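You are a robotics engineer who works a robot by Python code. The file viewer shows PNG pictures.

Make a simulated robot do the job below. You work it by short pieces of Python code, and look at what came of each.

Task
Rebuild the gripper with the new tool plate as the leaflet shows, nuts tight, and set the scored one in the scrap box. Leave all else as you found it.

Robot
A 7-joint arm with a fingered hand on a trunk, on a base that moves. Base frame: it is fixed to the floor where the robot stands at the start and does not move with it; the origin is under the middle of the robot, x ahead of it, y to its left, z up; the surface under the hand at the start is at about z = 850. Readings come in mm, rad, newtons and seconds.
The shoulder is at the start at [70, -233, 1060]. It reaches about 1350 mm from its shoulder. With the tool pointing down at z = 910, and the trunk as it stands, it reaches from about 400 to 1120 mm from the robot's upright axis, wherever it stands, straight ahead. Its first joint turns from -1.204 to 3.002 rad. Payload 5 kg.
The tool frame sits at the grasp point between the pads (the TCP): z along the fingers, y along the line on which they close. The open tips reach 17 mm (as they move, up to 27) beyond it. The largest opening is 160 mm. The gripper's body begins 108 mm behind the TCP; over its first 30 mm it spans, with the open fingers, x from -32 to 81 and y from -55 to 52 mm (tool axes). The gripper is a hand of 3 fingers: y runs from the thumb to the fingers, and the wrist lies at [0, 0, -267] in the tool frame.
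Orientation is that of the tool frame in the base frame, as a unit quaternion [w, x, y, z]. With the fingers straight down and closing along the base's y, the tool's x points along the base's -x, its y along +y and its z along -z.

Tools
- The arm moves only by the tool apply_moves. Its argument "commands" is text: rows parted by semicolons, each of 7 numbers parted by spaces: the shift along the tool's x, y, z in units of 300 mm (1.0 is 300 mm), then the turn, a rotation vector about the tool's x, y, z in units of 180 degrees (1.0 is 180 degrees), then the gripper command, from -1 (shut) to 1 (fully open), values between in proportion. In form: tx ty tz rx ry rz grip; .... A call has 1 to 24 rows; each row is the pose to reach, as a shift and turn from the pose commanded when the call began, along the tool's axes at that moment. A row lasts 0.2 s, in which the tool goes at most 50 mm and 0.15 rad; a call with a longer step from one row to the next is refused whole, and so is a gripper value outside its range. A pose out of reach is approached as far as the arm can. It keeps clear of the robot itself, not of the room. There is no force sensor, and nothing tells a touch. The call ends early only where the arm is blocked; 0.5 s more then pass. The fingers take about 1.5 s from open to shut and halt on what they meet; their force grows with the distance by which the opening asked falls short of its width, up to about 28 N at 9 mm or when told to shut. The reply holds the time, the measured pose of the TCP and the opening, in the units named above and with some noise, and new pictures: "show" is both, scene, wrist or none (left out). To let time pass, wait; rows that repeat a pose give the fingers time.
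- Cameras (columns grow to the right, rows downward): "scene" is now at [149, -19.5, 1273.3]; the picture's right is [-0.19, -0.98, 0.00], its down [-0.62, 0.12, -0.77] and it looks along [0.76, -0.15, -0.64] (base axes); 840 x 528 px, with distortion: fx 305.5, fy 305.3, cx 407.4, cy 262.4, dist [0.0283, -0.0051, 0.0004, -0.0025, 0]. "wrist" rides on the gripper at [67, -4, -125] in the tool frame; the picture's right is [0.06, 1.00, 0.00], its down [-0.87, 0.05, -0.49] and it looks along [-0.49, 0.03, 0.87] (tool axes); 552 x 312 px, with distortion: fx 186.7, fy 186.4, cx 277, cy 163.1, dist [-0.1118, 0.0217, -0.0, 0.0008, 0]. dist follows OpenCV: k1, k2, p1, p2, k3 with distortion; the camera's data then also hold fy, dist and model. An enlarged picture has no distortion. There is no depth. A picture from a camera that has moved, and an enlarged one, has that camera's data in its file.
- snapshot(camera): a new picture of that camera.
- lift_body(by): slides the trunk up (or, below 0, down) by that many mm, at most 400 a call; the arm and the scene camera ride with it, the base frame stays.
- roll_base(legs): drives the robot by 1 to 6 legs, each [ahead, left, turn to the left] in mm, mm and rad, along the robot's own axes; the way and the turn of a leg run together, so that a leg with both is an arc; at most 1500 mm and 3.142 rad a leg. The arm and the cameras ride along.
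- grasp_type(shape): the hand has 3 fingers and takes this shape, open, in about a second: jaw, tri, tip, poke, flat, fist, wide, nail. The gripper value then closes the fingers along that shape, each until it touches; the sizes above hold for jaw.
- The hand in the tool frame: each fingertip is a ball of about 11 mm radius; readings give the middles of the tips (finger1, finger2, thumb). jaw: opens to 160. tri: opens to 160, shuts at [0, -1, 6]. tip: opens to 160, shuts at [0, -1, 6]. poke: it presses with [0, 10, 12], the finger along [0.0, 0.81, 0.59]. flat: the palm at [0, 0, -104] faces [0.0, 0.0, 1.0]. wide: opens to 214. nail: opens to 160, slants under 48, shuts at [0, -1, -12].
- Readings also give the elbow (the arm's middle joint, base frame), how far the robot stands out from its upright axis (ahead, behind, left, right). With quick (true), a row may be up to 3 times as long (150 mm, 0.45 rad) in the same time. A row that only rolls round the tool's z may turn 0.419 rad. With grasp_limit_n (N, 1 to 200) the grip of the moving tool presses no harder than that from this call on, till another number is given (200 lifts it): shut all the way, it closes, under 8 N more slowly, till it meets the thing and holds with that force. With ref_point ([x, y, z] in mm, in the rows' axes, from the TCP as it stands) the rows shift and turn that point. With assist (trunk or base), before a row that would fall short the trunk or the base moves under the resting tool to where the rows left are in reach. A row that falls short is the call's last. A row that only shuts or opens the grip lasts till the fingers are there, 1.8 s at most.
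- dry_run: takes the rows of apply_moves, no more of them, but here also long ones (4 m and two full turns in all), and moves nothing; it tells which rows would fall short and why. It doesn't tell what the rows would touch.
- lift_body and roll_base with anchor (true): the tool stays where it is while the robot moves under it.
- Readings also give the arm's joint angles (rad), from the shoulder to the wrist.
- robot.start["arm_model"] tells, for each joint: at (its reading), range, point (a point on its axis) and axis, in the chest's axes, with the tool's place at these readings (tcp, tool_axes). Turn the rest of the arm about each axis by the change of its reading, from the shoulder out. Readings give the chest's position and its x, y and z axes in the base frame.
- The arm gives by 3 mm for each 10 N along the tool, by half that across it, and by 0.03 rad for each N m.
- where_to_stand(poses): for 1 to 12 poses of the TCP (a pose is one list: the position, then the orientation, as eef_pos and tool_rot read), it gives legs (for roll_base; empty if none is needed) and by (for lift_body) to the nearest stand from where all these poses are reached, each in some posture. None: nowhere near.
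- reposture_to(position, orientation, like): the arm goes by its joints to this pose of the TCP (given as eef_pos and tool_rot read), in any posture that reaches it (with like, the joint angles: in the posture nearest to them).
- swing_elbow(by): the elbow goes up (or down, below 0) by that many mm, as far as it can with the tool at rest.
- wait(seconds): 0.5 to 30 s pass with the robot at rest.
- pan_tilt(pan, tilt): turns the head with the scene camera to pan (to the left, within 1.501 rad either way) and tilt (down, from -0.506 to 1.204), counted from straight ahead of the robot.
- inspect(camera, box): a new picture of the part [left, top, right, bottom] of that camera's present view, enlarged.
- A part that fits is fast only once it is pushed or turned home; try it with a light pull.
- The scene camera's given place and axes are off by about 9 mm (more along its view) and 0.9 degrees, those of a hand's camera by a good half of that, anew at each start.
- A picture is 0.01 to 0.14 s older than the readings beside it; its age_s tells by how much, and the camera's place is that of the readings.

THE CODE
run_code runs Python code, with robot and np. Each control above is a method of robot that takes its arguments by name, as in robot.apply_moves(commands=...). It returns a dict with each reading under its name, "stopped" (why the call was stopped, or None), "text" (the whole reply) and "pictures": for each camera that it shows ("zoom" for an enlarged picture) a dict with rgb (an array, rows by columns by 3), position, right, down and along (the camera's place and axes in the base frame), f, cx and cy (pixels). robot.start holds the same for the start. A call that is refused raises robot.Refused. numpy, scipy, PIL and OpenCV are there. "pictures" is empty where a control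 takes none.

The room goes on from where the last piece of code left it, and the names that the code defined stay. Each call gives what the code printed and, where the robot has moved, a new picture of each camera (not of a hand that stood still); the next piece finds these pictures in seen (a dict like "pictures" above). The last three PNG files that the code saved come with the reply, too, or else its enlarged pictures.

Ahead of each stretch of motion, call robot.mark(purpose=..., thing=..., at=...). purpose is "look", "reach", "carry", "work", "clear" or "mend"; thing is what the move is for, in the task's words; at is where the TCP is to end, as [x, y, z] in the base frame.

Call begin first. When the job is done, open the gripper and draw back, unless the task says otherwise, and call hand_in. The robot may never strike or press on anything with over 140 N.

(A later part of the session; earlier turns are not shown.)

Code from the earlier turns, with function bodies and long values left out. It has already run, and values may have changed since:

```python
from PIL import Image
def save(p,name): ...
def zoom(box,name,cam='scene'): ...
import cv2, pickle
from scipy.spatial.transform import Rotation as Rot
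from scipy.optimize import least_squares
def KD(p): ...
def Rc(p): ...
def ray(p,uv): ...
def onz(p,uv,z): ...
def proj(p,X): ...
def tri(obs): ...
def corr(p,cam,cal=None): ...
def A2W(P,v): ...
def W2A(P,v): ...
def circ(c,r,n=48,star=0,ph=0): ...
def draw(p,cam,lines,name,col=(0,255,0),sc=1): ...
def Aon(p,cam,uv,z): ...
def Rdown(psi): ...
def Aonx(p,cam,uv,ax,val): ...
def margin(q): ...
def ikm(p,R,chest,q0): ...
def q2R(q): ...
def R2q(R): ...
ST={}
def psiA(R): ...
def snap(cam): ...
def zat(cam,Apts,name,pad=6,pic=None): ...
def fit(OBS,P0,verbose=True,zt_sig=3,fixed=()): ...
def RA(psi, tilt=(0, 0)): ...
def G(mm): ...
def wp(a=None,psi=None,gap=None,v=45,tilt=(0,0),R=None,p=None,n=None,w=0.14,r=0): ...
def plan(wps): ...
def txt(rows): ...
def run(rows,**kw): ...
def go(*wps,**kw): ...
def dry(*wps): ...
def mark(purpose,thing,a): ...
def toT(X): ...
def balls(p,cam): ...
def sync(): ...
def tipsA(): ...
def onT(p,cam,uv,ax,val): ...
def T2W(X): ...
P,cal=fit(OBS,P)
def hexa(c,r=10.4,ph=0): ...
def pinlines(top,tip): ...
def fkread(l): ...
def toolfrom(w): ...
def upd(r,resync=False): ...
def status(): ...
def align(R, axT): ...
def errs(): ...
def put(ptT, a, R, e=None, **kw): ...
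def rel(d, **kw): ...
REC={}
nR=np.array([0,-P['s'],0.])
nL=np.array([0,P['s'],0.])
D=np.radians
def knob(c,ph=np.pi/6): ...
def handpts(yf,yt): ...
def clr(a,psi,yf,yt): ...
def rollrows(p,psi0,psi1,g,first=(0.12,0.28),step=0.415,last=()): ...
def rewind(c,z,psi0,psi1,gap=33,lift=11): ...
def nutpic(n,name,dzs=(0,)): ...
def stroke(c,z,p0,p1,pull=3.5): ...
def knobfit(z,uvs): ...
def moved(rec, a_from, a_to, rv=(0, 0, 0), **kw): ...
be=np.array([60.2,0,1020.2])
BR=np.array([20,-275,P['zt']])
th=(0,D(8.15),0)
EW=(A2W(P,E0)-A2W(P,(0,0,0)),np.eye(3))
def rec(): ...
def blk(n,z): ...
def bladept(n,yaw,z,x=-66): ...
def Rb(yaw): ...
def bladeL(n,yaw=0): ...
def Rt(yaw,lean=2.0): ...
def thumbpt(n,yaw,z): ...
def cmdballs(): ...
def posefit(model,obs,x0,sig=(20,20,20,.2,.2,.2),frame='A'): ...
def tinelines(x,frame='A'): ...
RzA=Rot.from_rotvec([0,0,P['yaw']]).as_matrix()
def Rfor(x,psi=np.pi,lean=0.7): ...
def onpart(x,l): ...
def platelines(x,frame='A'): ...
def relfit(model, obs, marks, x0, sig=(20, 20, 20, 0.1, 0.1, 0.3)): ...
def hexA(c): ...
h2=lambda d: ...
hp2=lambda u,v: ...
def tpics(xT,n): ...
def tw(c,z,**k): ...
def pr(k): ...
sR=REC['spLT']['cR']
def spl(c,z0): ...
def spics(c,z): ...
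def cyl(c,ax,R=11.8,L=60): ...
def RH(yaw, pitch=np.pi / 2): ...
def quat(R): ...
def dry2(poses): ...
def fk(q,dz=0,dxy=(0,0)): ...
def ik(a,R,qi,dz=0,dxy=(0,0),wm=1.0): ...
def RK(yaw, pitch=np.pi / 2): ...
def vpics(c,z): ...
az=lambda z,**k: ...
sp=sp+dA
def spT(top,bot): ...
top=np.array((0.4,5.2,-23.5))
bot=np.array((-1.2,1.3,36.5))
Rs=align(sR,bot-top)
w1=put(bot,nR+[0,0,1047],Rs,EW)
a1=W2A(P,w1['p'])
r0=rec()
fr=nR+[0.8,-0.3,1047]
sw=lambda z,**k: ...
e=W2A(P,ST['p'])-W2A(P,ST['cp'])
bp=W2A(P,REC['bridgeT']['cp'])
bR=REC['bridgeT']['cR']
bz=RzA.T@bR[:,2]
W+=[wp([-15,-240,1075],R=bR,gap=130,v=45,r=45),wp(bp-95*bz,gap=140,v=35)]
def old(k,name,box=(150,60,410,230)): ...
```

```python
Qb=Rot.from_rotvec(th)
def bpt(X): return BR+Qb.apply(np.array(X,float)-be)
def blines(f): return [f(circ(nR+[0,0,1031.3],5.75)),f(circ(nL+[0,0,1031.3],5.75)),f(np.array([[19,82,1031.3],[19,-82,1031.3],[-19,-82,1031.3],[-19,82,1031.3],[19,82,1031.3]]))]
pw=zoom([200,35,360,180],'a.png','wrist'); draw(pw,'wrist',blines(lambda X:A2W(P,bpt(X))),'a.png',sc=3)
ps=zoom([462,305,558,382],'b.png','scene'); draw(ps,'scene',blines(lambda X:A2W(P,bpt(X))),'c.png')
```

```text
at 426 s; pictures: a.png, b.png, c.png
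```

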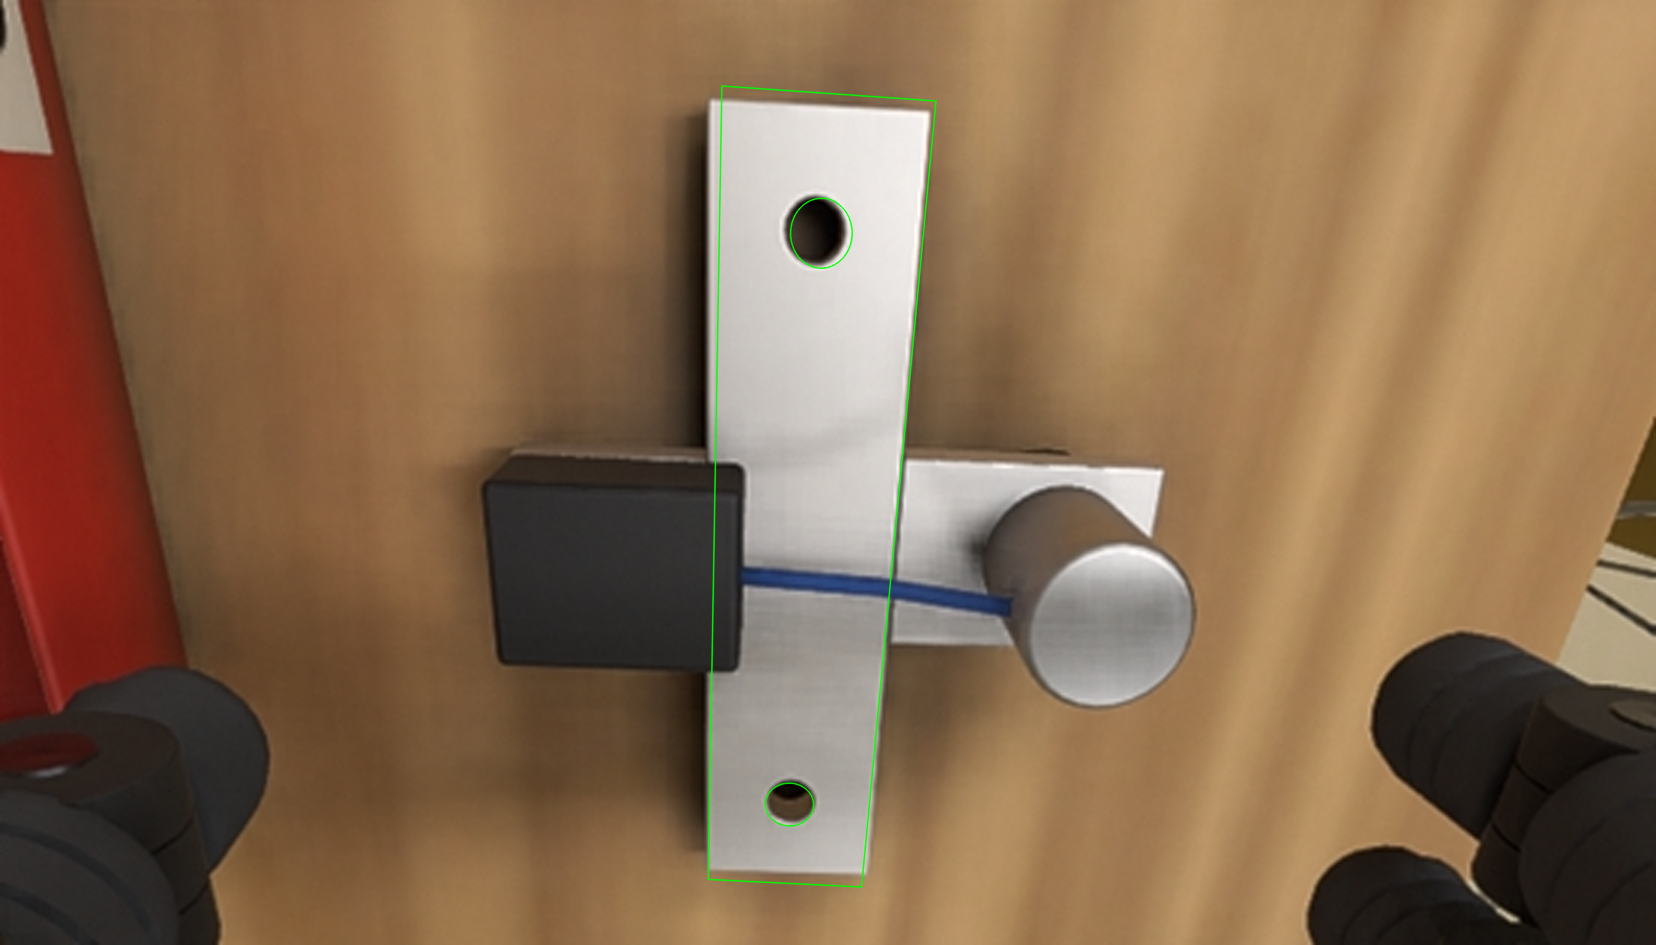

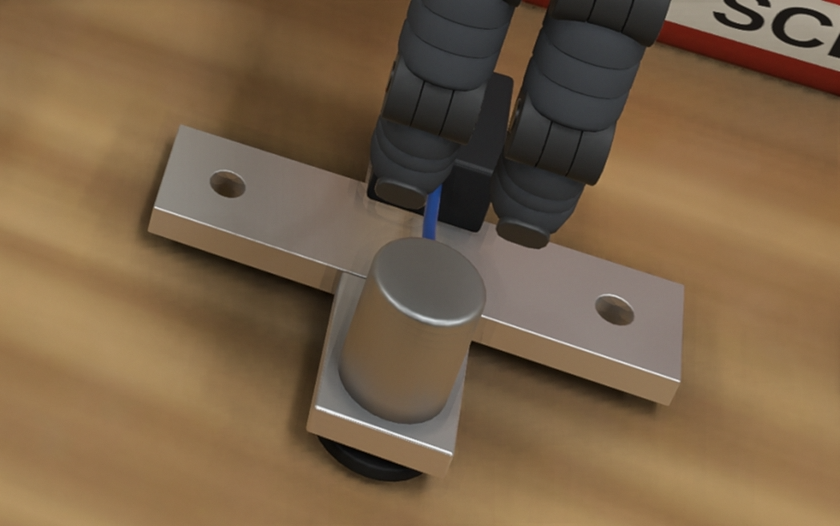

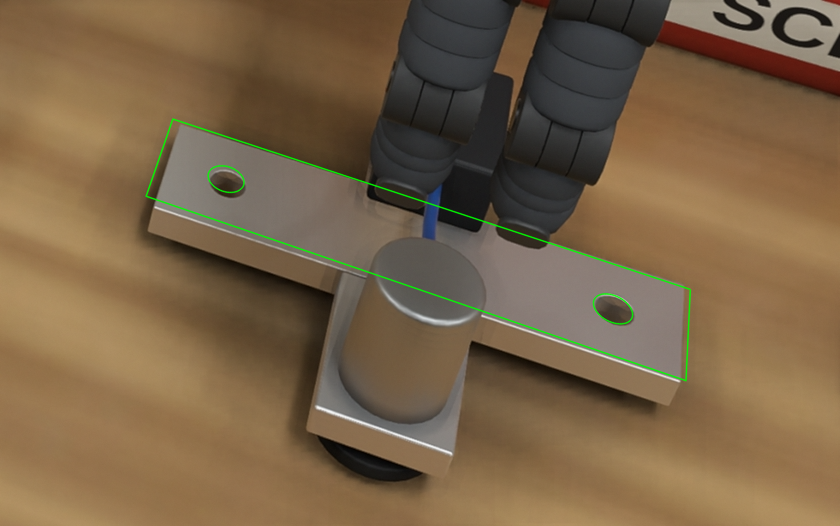

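```python
go(wp(bp-12*bz,v=28),wp(bp,n=2),wp(gap=0,n=1),wp(n=1))
REC['bridgeG']=rec()
mark('carry','bridge',[-1.5,0,1053])
go(wp(bp+[0,0,6],n=1),wp(bp+[0,0,30],v=12))
f=lambda X:A2W(P,bpt(X)+[0,0,30])
pw=zoom([190,20,380,220],'a.png','wrist'); draw(pw,'wrist',blines(f),'a.png',sc=2)
ps=zoom([462,295,562,382],'b.png','scene'); draw(ps,'scene',blines(f),'b.png')
```

```text
t 429.2 A [ -36.13 -272.46  893.01] psi 1.564 err [0.24 2.54 2.1 ] rerr [-0.2 -3.4 -7. ] gap 120.5 tips [[14.1, 73.6, 5.9], [-15.2, 67.7, 6.0], [-0.5, -69.5, 5.3]] 
   q [2.049, 0.593, -2.143, 2.204, -1.084, 0.281, 0.209] stop None
t 430.3 A [ -39.13 -274.32  920.25] psi 1.566 err [-2.76  0.68 -0.65] rerr [ 0.7 -4.3 -4.4] gap 118.8 tips [[14.3, 73.5, 6.5], [-15.7, 65.7, 6.5], [0.3, -70.2, 4.8]] 
   q [2.091, 0.599, -2.126, 2.215, -1.1, 0.33, 0.218] stop None
at 430 s; pictures: scene, wrist, a.png, b.png
```

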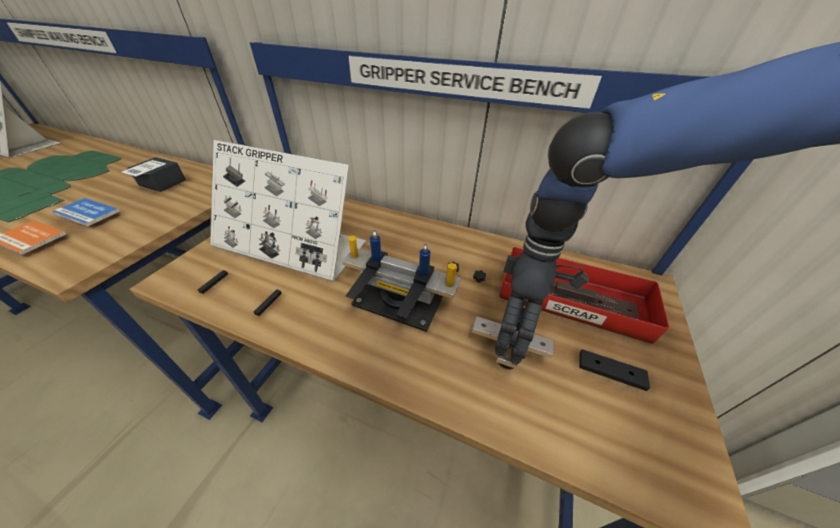

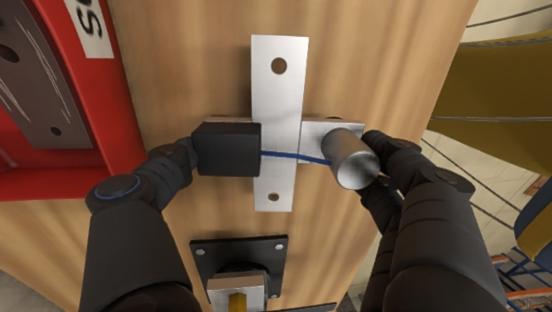

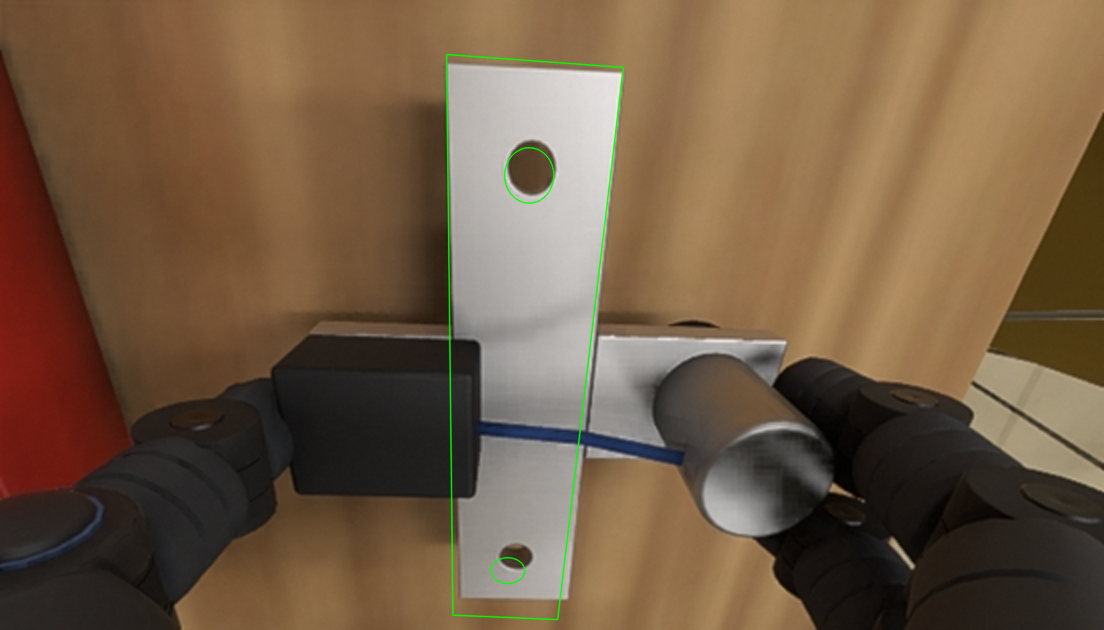

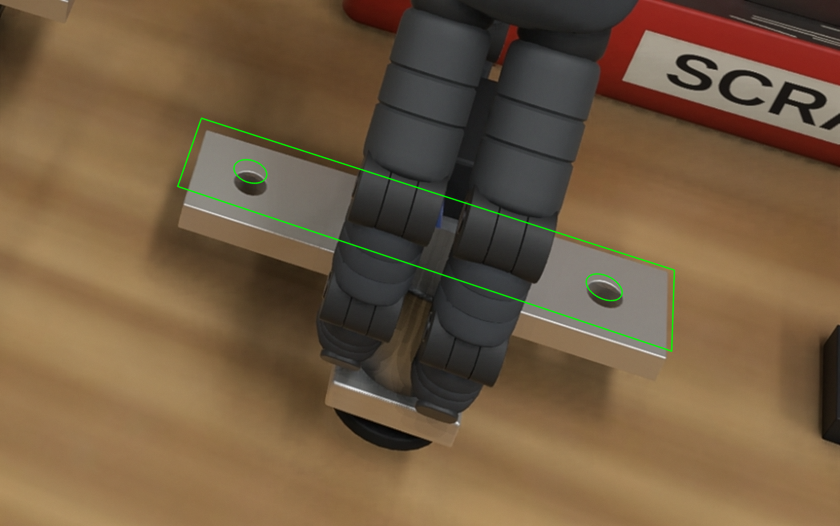

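```python
pwa=pw
r=robot.wait(seconds=1.5); upd(r); status()
pw=zoom([190,20,380,220],'a.png','wrist'); draw(pw,'wrist',blines(f),'a.png',sc=2)
A_=pwa['rgb'].astype(np.float32).mean(2); B_=pw['rgb'].astype(np.float32).mean(2)
def shift(A_,B_,x,y,h=16,s=8):
    t=A_[y-h:y+h,x-h:x+h]; m=cv2.matchTemplate(B_[y-h-s:y+h+s,x-h-s:x+h+s],t,cv2.TM_CCOEFF_NORMED); j,i=np.unravel_index(m.argmax(),m.shape)
    pk=lambda a,b,c:(a-c)/(2*(a-2*b+c)) 
    try: return round(i-s+pk(*m[j,i-1:i+2]),2),round(j-s+pk(*m[j-1:j+2,i]),2)
    except: return i-s,j-s
for nm,(x,y) in dict(holeR=(265,84),holeL=(258,278),cyl=(383,245)).items(): print(nm,shift(A_,B_,x,y,h=22))
```

```text
t 431.8 A [ -38.86 -274.19  920.59] psi 1.567 err [-2.49  0.81 -0.31] rerr [ 1.3 -4.4 -4. ] gap 118.8 tips [[14.3, 73.5, 6.5], [-15.7, 65.7, 6.5], [0.3, -70.2, 4.8]] 
   q [2.093, 0.599, -2.124, 2.215, -1.1, 0.33, 0.218] stop None
holeR (np.float64(0.01), np.float64(-0.01))
holeL (np.float64(0.01), np.float64(-0.02))
cyl (np.float64(0.01), np.float64(-0.13))
at 432 s; pictures: scene, wrist, a.png
```

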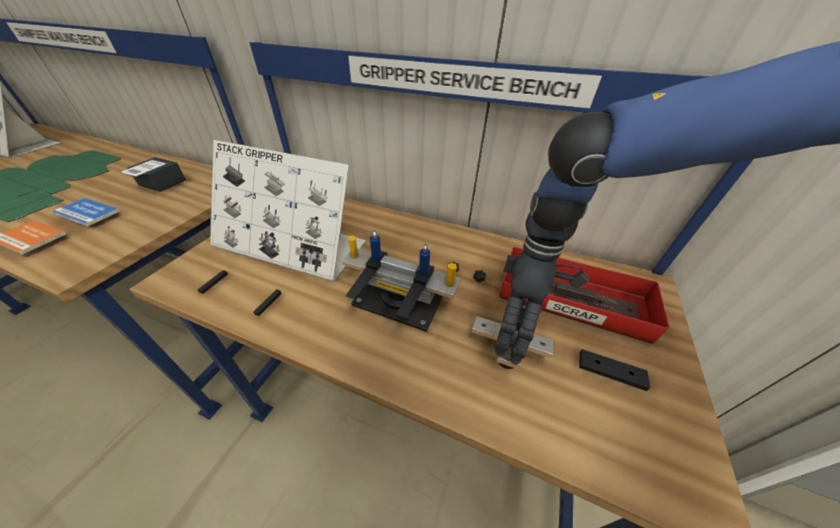

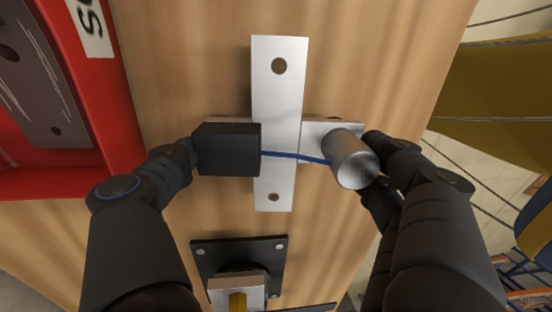

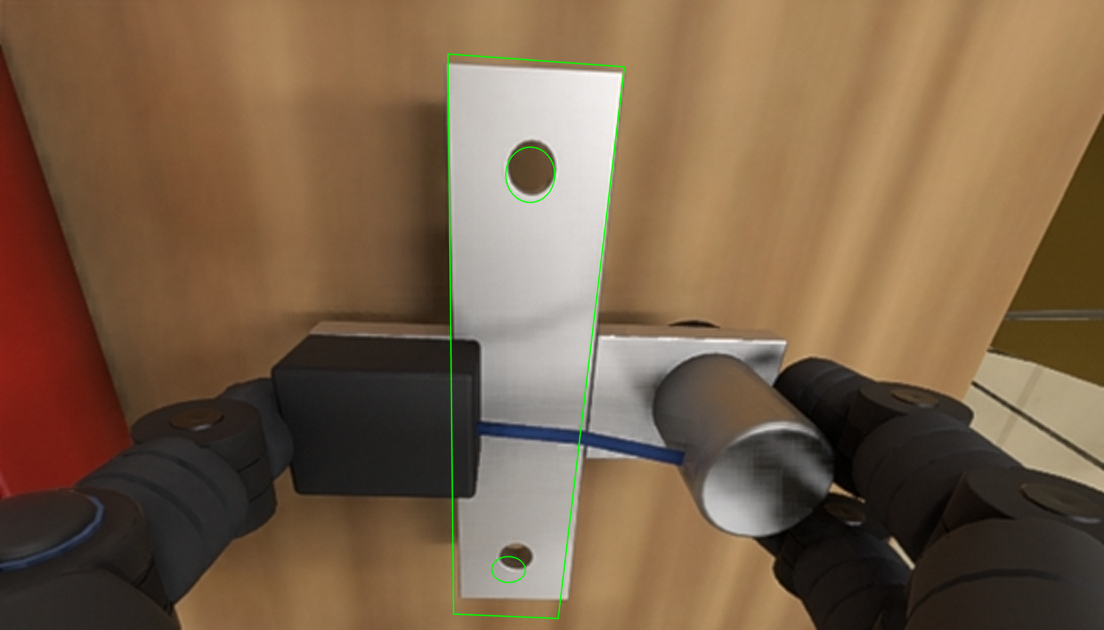

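```python
ow=h2(dict(hR=(531,168),hL=(516,555),BR=(449,65),FR=(621,73),BL=(462,597),FL=(568,599),aR=(785,341),jR=(599,337)))
os_=dict(hR=(604,293),hL=(250,183),FL=(185,204),BL=(207,130),FR=(665,357),BR=(670,273),aL=(335,381),aR=(459,425))
def BM(d):
    w,l,fa,fw=d; return dict(hR=(0,-60.1,11.1),hL=(0,60.1,11.1),BR=(w,-l,11.1),FR=(-w,-l,11.1),BL=(w,l,11.1),FL=(-w,l,11.1),aR=(-fa,-fw,11.1),aL=(-fa,fw,11.1),jR=(-w,-fw,11.1))
def res(v):
    M=BM(v[6:10]); out=[]
    for p,c,o in ((pw,'wrist',ow),(ps,'scene',os_)):
        q=corr(p,c)
        if c=='scene': q['position']=q['position']+v[10:13]
        out.append((proj(q,A2W(P,Rot.from_rotvec(v[3:6]).apply([M[k] for k in o])+v[:3]))-np.array(list(o.values()))).ravel()*(1.5 if c=='wrist' else .7))
    return np.concatenate(out+[v[10:13]/1.0])
s=least_squares(res,np.r_[bpt([0,0,1020.2])+[0,0,30],th,20,80,72,18,0,0,0]); v=s.x
sd=np.sqrt(np.diag(np.linalg.inv(s.jac.T@s.jac)))
print(v[:3],np.degrees(v[3:6]),v[6:],np.abs(s.fun).max(),'sd',sd[:3],np.degrees(sd[3:6])); print(bpt([0,0,1020.2])+[0,0,30])
BRG=BM(v[6:10])
oT=toT(A2W(P,v[:3])); QT=ST['R'].T@RzA@Rot.from_rotvec(v[3:6]).as_matrix(); print(oT,QT)
Rb=RzA@QT.T; print(np.degrees(psiA(Rb)),(RzA.T@Rb)[:,2])
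```

```text
[ -41.73 -276.32  883.53] [-0.04  6.56  1.14] [19.56 79.79 74.08 19.36 -1.26  0.47 -1.31] 2.8245750357996258 sd [0.18 0.19 0.54] [0.21 0.36 0.1 ]
[ -39.59 -275.    888.63]
[ 2.19 -2.26 37.1 ] [[-0.02 -1.   -0.  ]
 [-1.    0.02  0.02]
 [-0.02  0.   -1.  ]]
88.64626857467456 [-0.02  0.   -1.  ]
at 432 s; pictures: none, as the robot has not moved
```

```python
EB=(RzA@np.array([-1.3,0.4,-0.4]),EW[1])
w1=put(oT,[0,0,1046],Rb,EB); a1=W2A(P,w1['p']); print(a1)
W=[wp([-25,-268,1070],v=30,r=35),wp([-8,-170,1108],R=w1['R'],v=35,r=35),wp(a1+[0,-10,22],v=35,r=10),wp(a1+[0,0,10],n=1),wp(a1,n=2)]
dry(*W); go(*W)
def bl(x):
    Q=Rot.from_rotvec(x[3:]); f=lambda X:A2W(P,Q.apply(np.array(X,float))+x[:3])
    return [f(circ((0,-60.1,11.1),5.75)),f(circ((0,60.1,11.1),5.75)),f([BRG[k] for k in('BR','FR','FL','BL','BR')]),f([BRG[k] for k in('jR','aR','aL')])]+[A2W(P,circ(n+[0,0,1039.7],3)) for n in (nR,nL)]
def bpics(z):
    x=np.array([0,0,z,0,0,0.])
    pw=zoom([190,20,380,220],'a.png','wrist'); draw(pw,'wrist',bl(x),'a.png',sc=2)
    ps=zat('scene',[[25,85,z+15],[-80,85,z-40],[25,-85,z+15],[-80,-85,z-40]],'b.png',pad=3); draw(ps,'scene',bl(x),'c.png')
    return pw,ps
pw,ps=bpics(1046)
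```

```text
[  -0.04    1.69 1083.55]
17 rows
every row is in reach
fingertips at the last pose, as now bent (base frame): [[423.0, 129.0, 1079.0], [437.0, 157.0, 1079.0], [566.0, 107.0, 1078.0]]
t 435.5 A [   0.42    1.9  1087.1 ] psi 1.547 err [0.46 0.21 3.55] rerr [ 3.8 -3.7 -0.2] gap 118.5 tips [[14.3, 73.5, 6.5], [-15.7, 65.7, 6.5], [-0.2, -69.5, 4.8]] 
   q [2.213, 0.147, -1.936, 1.791, -1.161, 0.576, 0.337] stop None
at 435 s; pictures: scene, wrist, a.png, b.png, c.png
```

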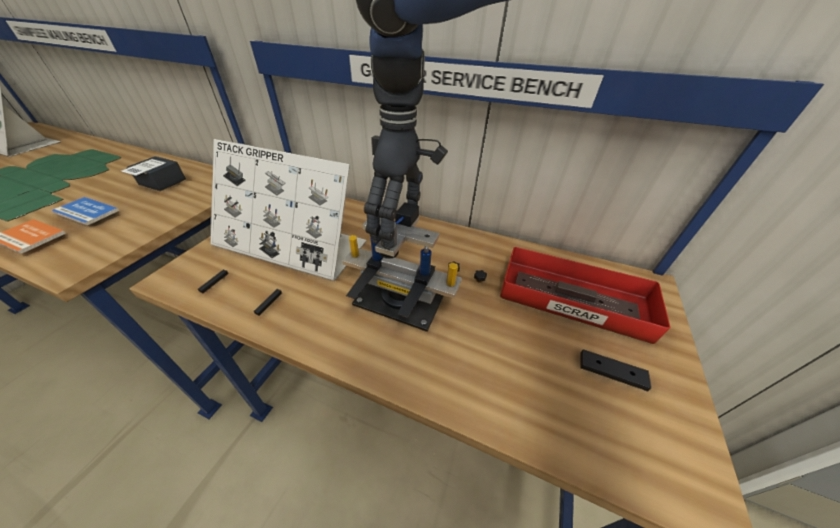

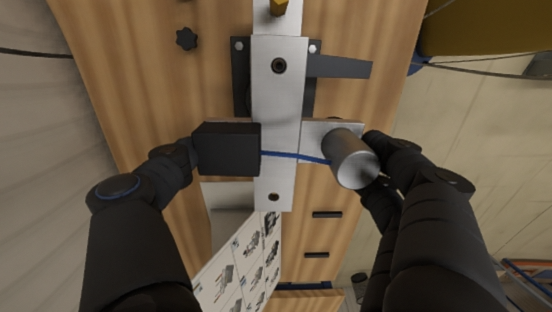

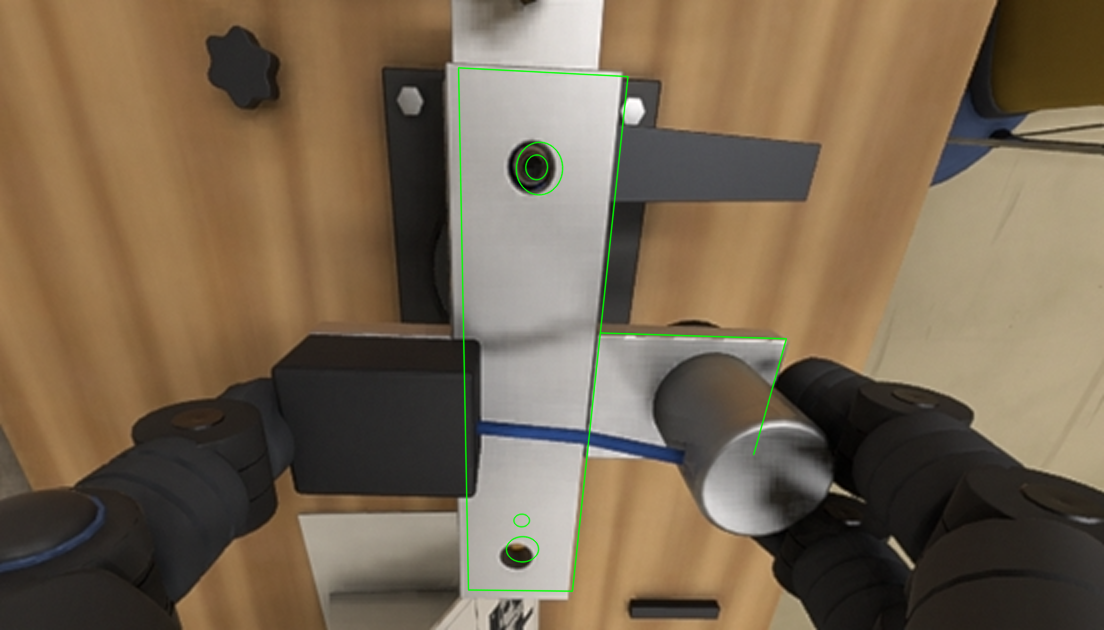

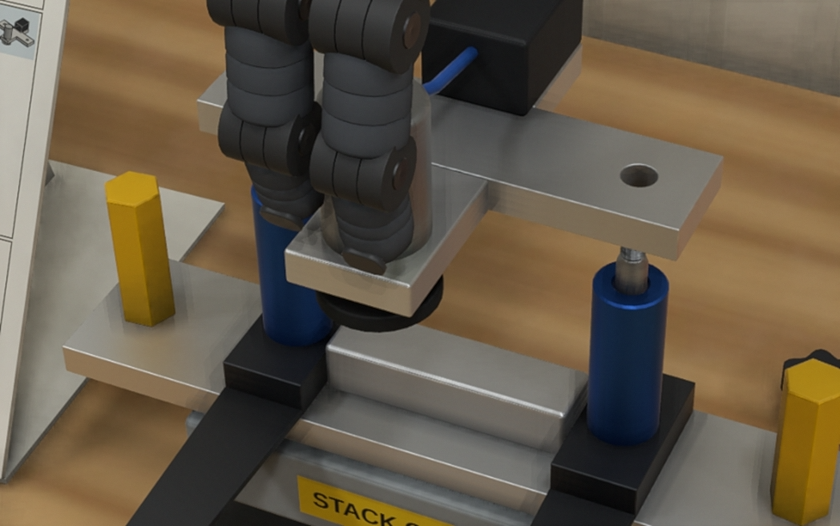

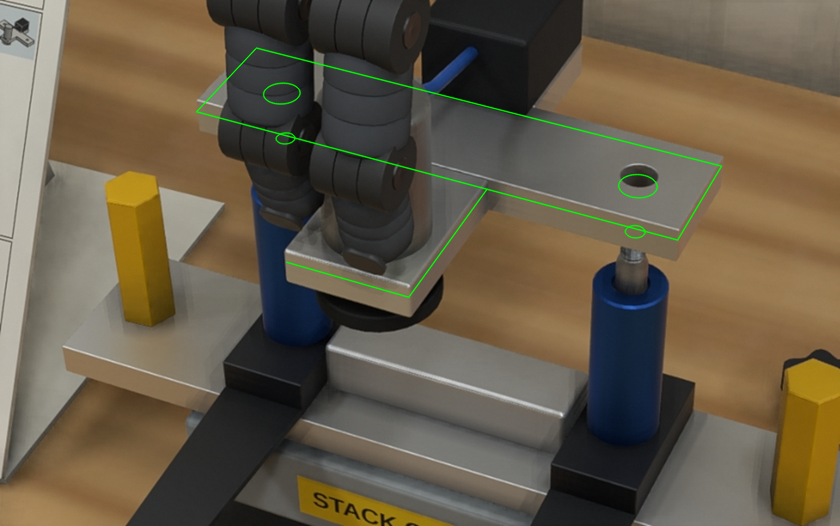

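```python
pz=zoom([255,48,305,84],'a.png','wrist'); draw(pz,'wrist',bl(np.array([0,0,1049,0,0,0.])),'b.png',sc=2)
im=np.clip((pz['rgb']/255.)**0.5*255,0,255).astype(np.uint8); Image.fromarray(cv2.resize(im,None,fx=2,fy=2,interpolation=cv2.INTER_CUBIC)).save('a.png')
ow=h2(dict(hR=(531,168),hL=(516,555),BR=(448,65),FR=(621,73),BL=(461,597),FL=(568,599),aR=(785,341),jR=(599,337)))
os_=dict(hR=(639,175),FL=(198,99),FR=(678,230),BR=(722,157),aL=(286,251),aR=(410,286),jR=(487,181))
x=relfit(BRG,[(pw,'wrist',ow),(ps,'scene',os_)],[],np.array([0,0,1048,0,0,0.]))
```

```text
pos [   1.74    0.34 1048.9 ] deg [ 0.42 -0.13 -0.04] sd [0.67 0.46 0.64] cam [-0.15  0.38 -0.56  0.04 -0.09  0.12] maxres 2.5
at 435 s; pictures: b.png, a.png
```

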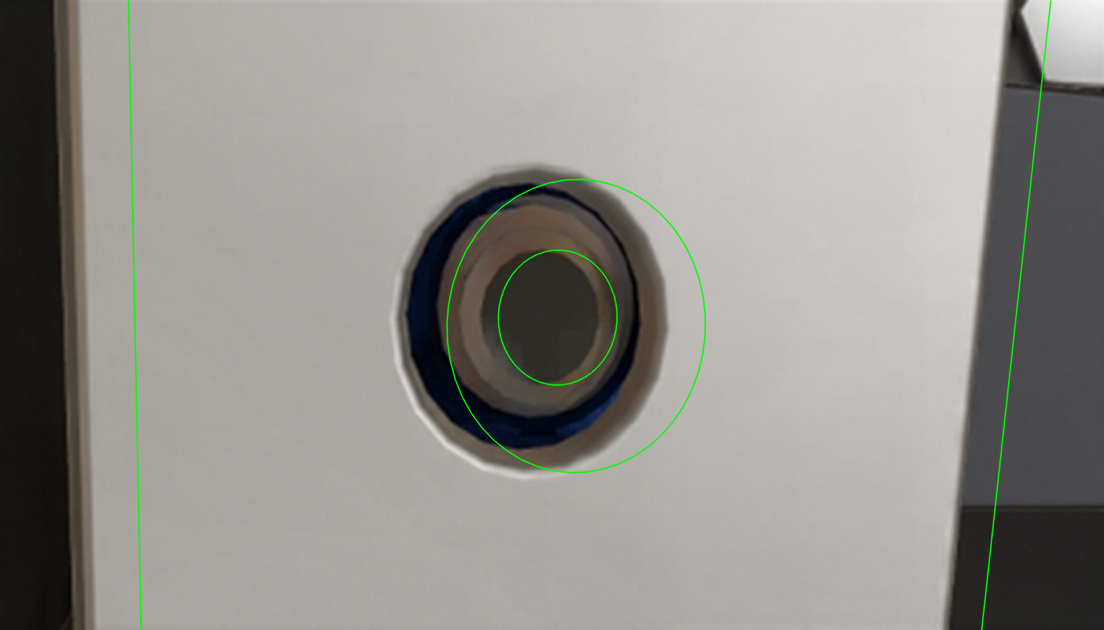

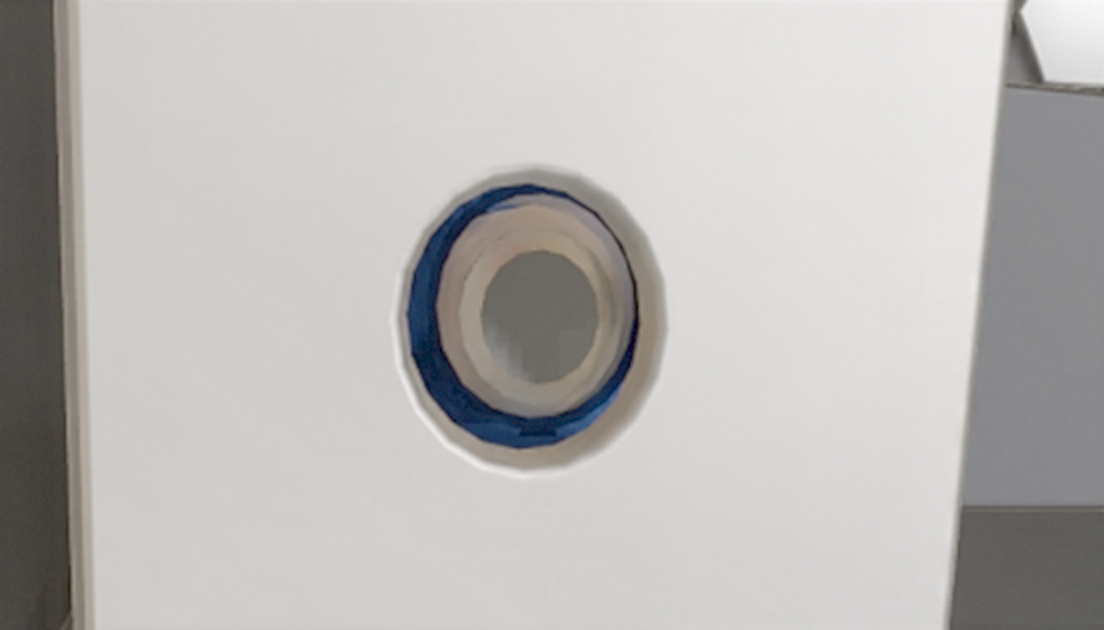

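```python
r0=rec(); fr=np.array([1.25,-0.15,1048.9])
bw=lambda z,**k: moved(r0,fr,np.array([0,0,z]),rv=(D(-0.3),0,0),**k)
go(bw(1043,n=1),bw(1033,n=3),bw(1025,n=2))
pw,ps=bpics(1025)
```

```text
t 437.0 A [  -1.46    3.09 1060.57] psi 1.544 err [-0.17  1.07  0.93] rerr [ 1.3 -5.9 -3.1] gap 118.5 tips [[14.3, 73.5, 6.5], [-15.7, 65.7, 6.5], [-0.1, -70.4, 6.1]] 
   q [2.183, 0.14, -1.944, 1.801, -1.152, 0.539, 0.351] stop None
at 437 s; pictures: scene, wrist, a.png, b.png, c.png
```

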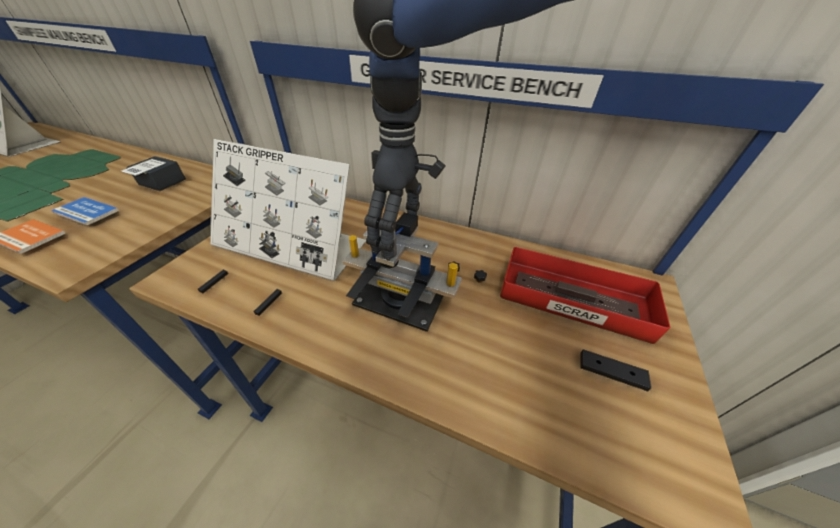

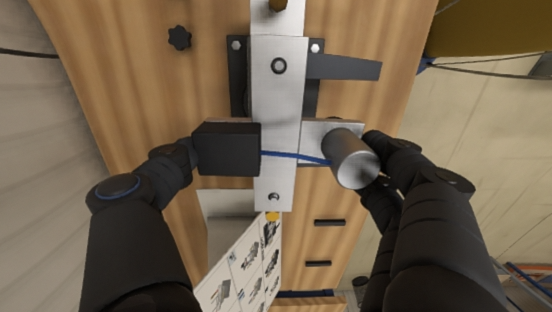

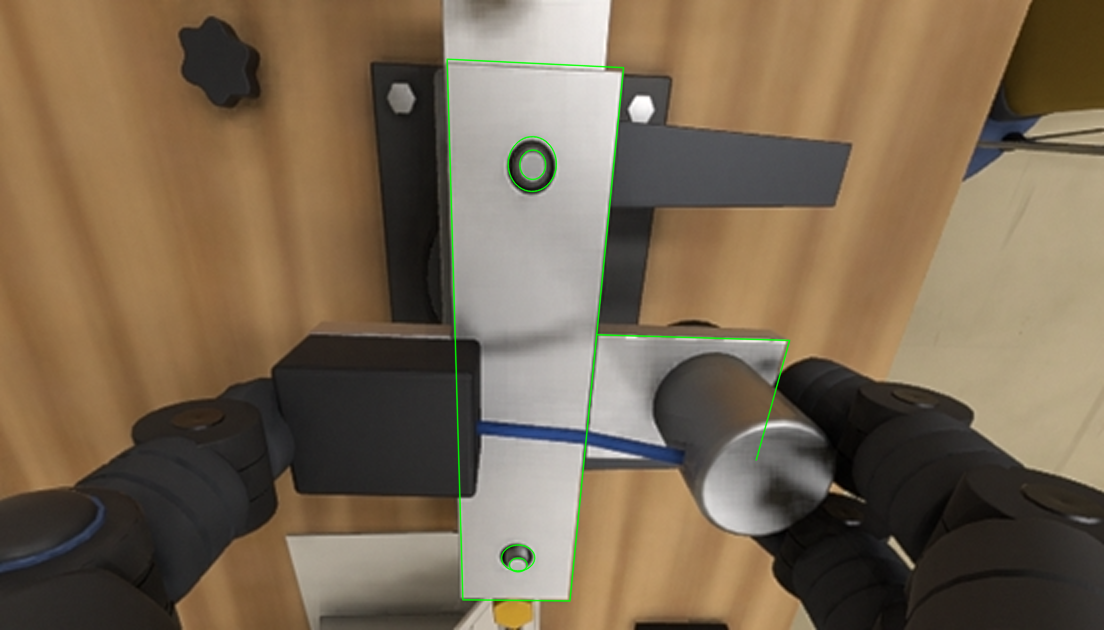

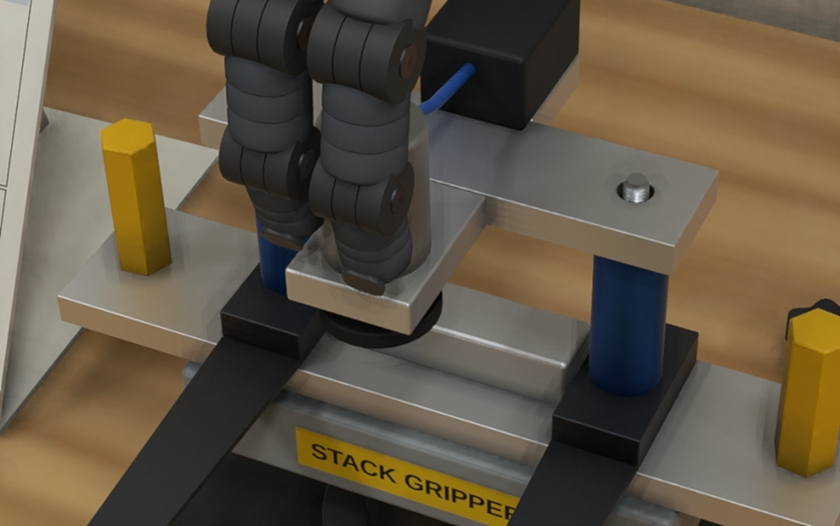

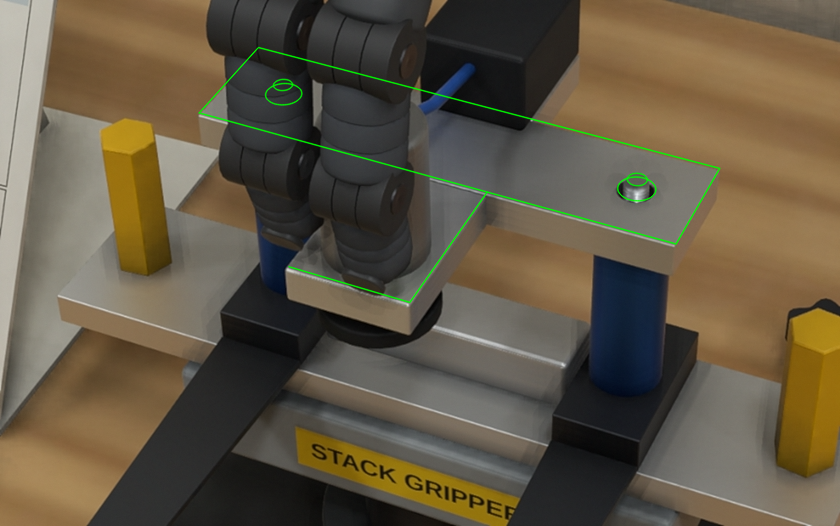

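```python
go(bw(1018.5,n=2),wp(gap=145,n=1))
mark('clear','bridge',[0,0,1125])
npn=W2A(P,REC['nutR']['cp'])
W=[wp([-1,2,1105],v=25,r=8),wp([20,-15,1135],gap=130,v=35,r=15)]
mark('reach','right nut',npn)
W+=[wp([150,-150,1100],D(112),gap=60,v=45,r=50),wp(npn+[0,0,45],D(120),gap=42,v=40)]
dry(*W); go(*W)
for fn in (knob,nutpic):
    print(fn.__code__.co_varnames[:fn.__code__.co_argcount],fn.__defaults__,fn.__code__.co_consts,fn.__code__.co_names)
ps=zat('scene',[[0,130,940],[0,130,1090],[-130,-130,900],[0,-130,1090]],'b.png',pad=4)
pw=zoom([215,70,345,190],'a.png','wrist')
```

```text
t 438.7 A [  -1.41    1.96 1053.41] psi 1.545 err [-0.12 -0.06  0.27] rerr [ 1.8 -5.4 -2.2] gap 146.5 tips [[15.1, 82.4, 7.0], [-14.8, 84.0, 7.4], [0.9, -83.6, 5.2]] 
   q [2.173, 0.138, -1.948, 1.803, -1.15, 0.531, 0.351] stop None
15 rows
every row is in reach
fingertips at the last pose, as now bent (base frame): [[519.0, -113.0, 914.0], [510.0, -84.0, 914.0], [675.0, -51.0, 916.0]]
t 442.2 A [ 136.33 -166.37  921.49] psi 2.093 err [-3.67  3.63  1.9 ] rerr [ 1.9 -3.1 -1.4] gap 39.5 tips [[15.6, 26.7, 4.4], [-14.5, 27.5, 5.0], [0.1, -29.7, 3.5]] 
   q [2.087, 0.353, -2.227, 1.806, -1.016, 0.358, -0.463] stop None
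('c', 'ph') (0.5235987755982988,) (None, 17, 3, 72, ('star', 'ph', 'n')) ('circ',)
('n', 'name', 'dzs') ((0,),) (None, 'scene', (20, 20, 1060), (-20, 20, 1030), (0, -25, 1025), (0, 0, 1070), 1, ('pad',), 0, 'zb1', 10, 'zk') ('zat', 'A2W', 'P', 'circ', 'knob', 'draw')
at 442 s; pictures: scene, wrist, b.png, a.png
```

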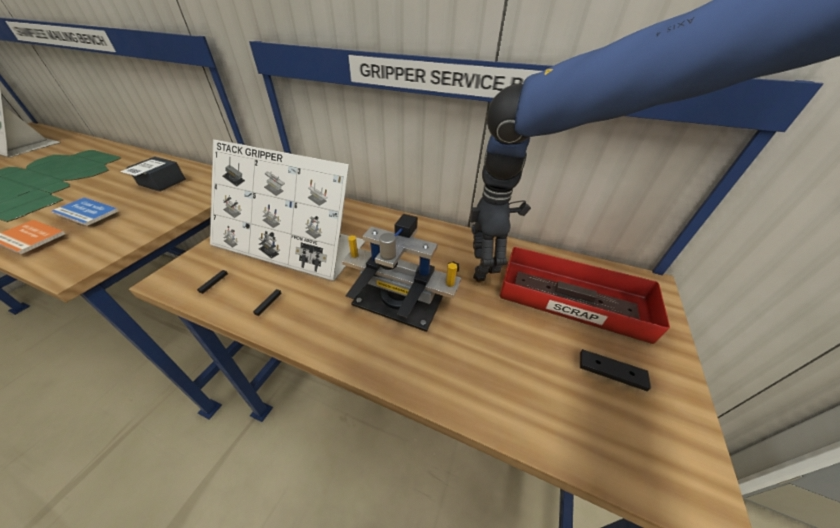

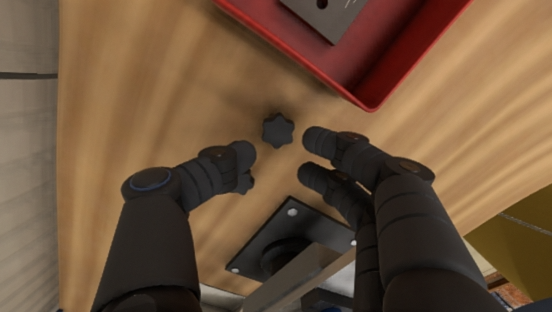

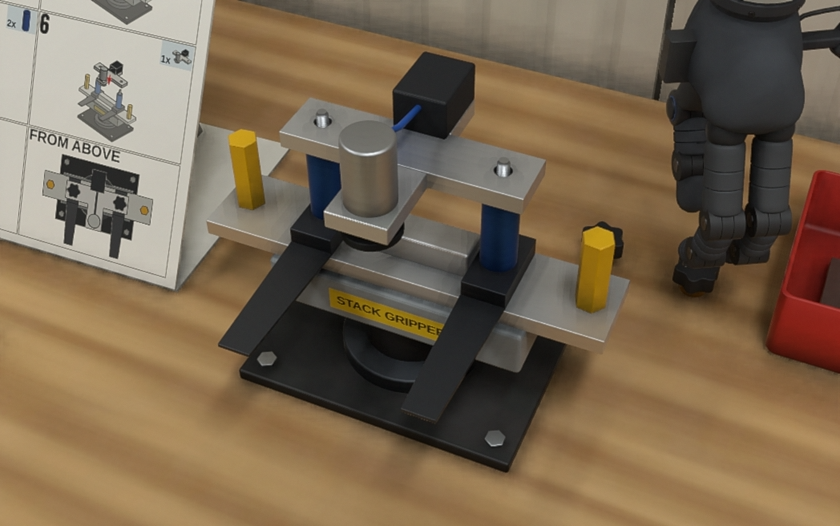

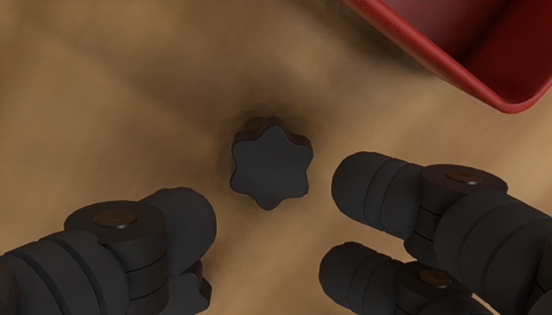

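```python
kc=Aon(pw,'wrist',(272,167),873.7); print(kc,toT(A2W(P,kc)))
ps=zat('scene',[[160,-75,850],[120,-75,880],[160,-190,850],[120,-190,880]],'b.png',pad=3)
draw(ps,'scene',[A2W(P,knob(np.array([140,-170,873.7]),D(0))) if 0 else A2W(P,circ((140,-170,873.7),17)),A2W(P,circ((140,-95,873.7),17))],'b.png')
draw(pw,'wrist',[A2W(P,circ((140,-170,873.7),17))],'a.png',sc=2)
r=robot.snapshot(camera='wrist'); print([k for k in r if k!='pictures'])
```

```text
[ 138.04 -169.97  873.7 ] [ 3.99  0.49 47.79]
['stopped', 'text', 'taken']
at 442 s; pictures: b.png, a.png
```

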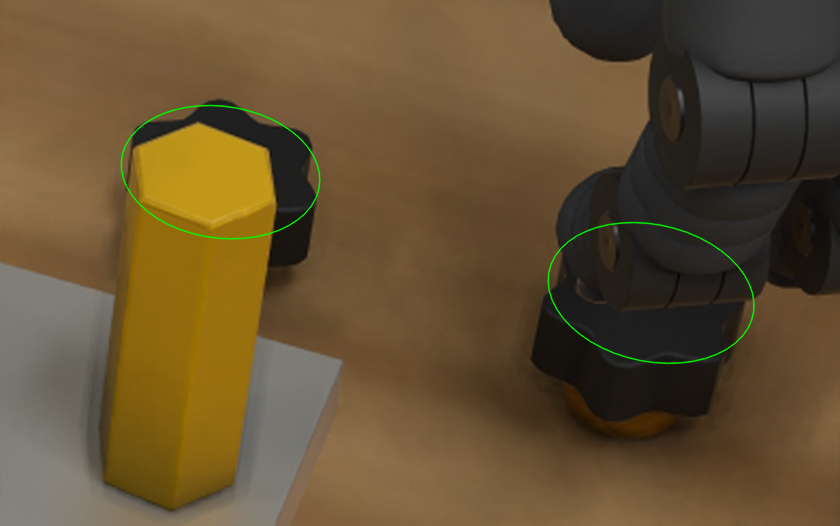

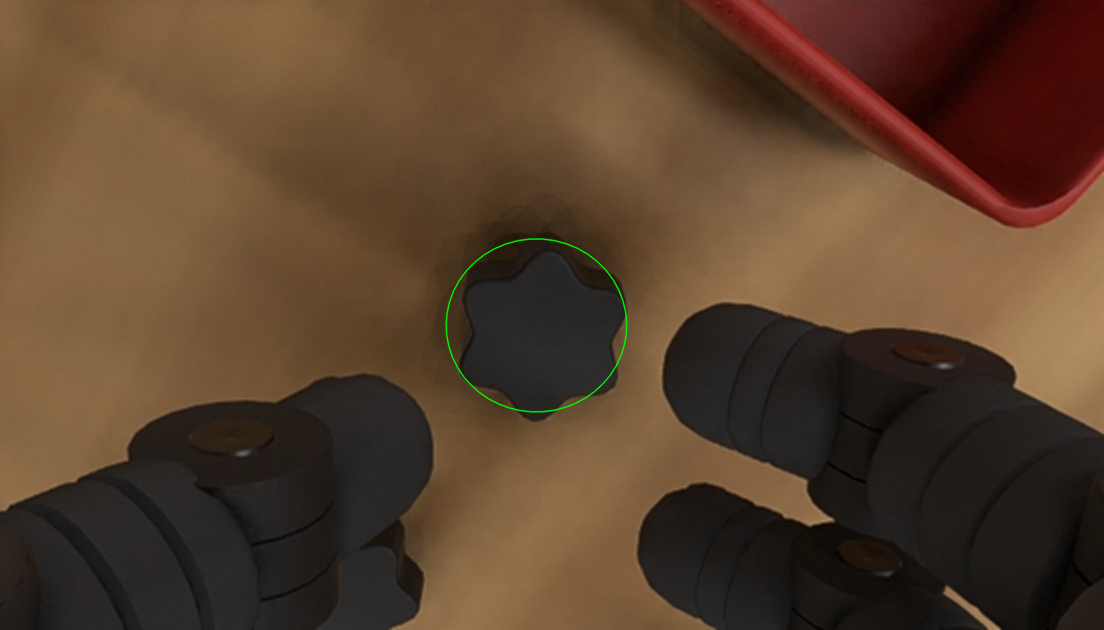

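```python
npn=np.array([139.5,-169.8,874.6])
go(wp(npn+[0,0,8],gap=42,v=20),wp(npn,n=2))
def ntop(pw,uv,zT=2.5): return onT(pw,'wrist',uv,2,zT)
def nl(c=(0,0,2.5)):
    t=np.linspace(0,2*np.pi,73); rr=15.3+1.7*np.cos(6*t)
    return [T2W(np.c_[rr*np.cos(t),rr*np.sin(t),0*t]+c)]
pw=zoom([225,105,345,195],'a.png','wrist'); draw(pw,'wrist',nl(),'a.png',sc=2)
```

```text
t 443.4 A [ 140.11 -169.02  878.32] psi 2.092 err [0.61 0.78 3.72] rerr [ 1.7 -4.8 -2.6] gap 40.9 tips [[15.5, 31.2, 5.6], [-15.2, 31.6, 6.5], [0.0, -31.9, 4.5]] 
   q [2.0, 0.37, -2.19, 1.791, -1.045, 0.284, -0.485] stop None
at 443 s; pictures: scene, wrist, a.png
```

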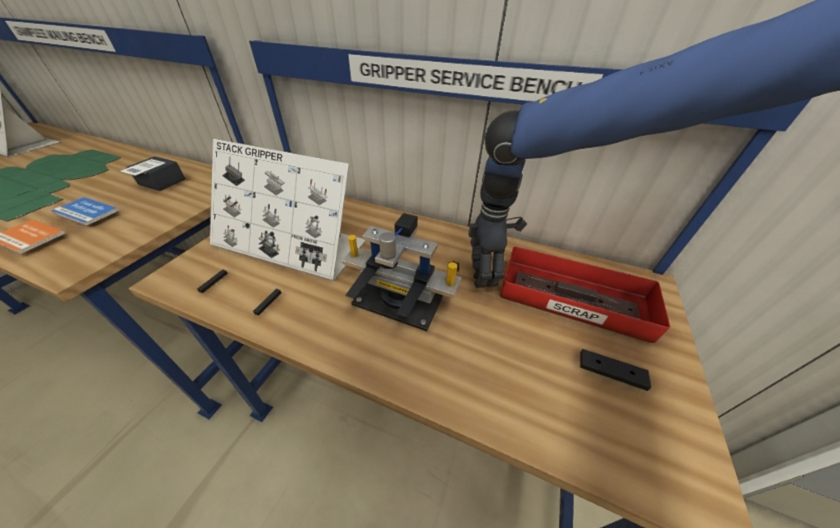

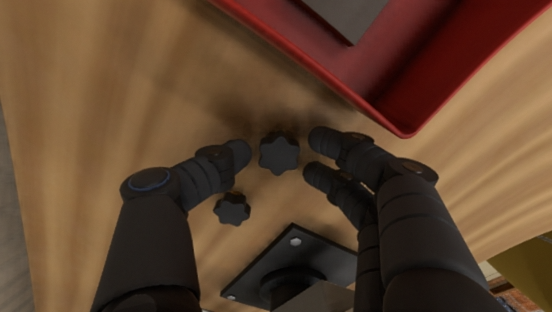

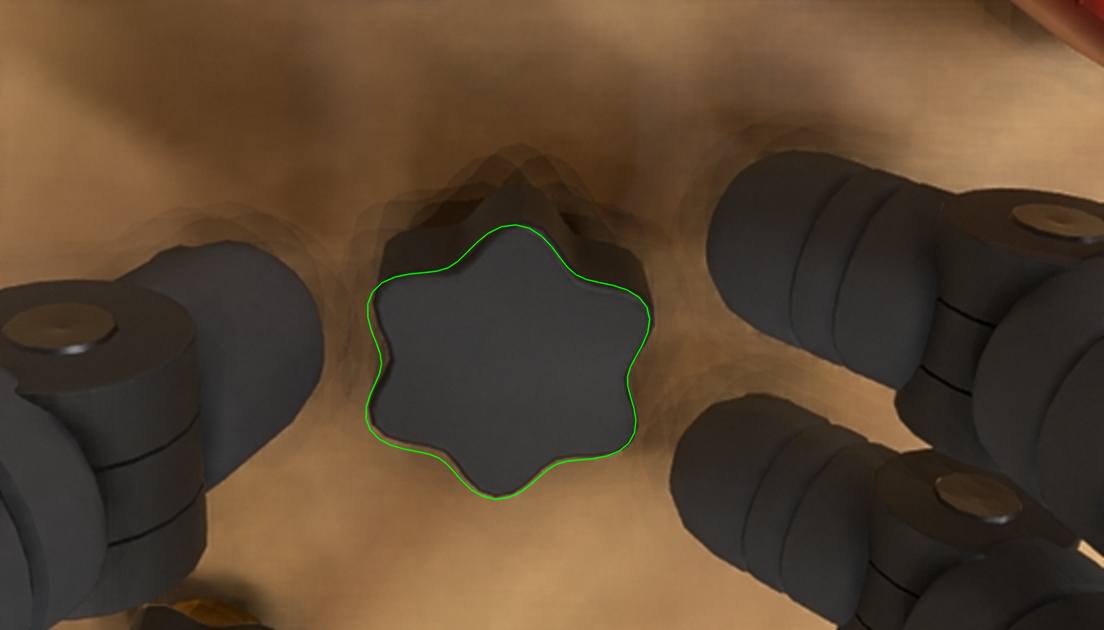

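```python
go(wp(gap=0,n=1),wp(n=1),grasp_limit_n=18)
mark('carry','right nut',[0,-60,1065])
go(wp(npn+[0,0,5],n=1),wp(npn+[0,0,20],n=2))
pw=zoom([225,105,345,195],'a.png','wrist'); draw(pw,'wrist',nl(),'a.png',sc=2)
```

```text
t 445.1 A [ 139.79 -168.78  878.61] psi 2.092 err [0.29 1.02 4.01] rerr [ 1.8 -5.2 -2.5] gap 23.4 tips [[15.4, 21.3, 5.7], [-14.6, 21.1, 5.9], [-0.1, -22.9, 4.9]] 
   q [2.0, 0.37, -2.19, 1.791, -1.045, 0.284, -0.485] stop None
t 446.2 A [ 138.79 -169.91  897.87] psi 2.093 err [-0.71 -0.11  3.27] rerr [ 1.7 -6.3 -1.5] gap 23.4 tips [[15.4, 21.3, 5.7], [-14.6, 21.1, 5.9], [-0.4, -23.0, 4.4]] 
   q [2.023, 0.377, -2.178, 1.796, -1.063, 0.304, -0.485] stop None
at 446 s; pictures: scene, wrist, a.png
```

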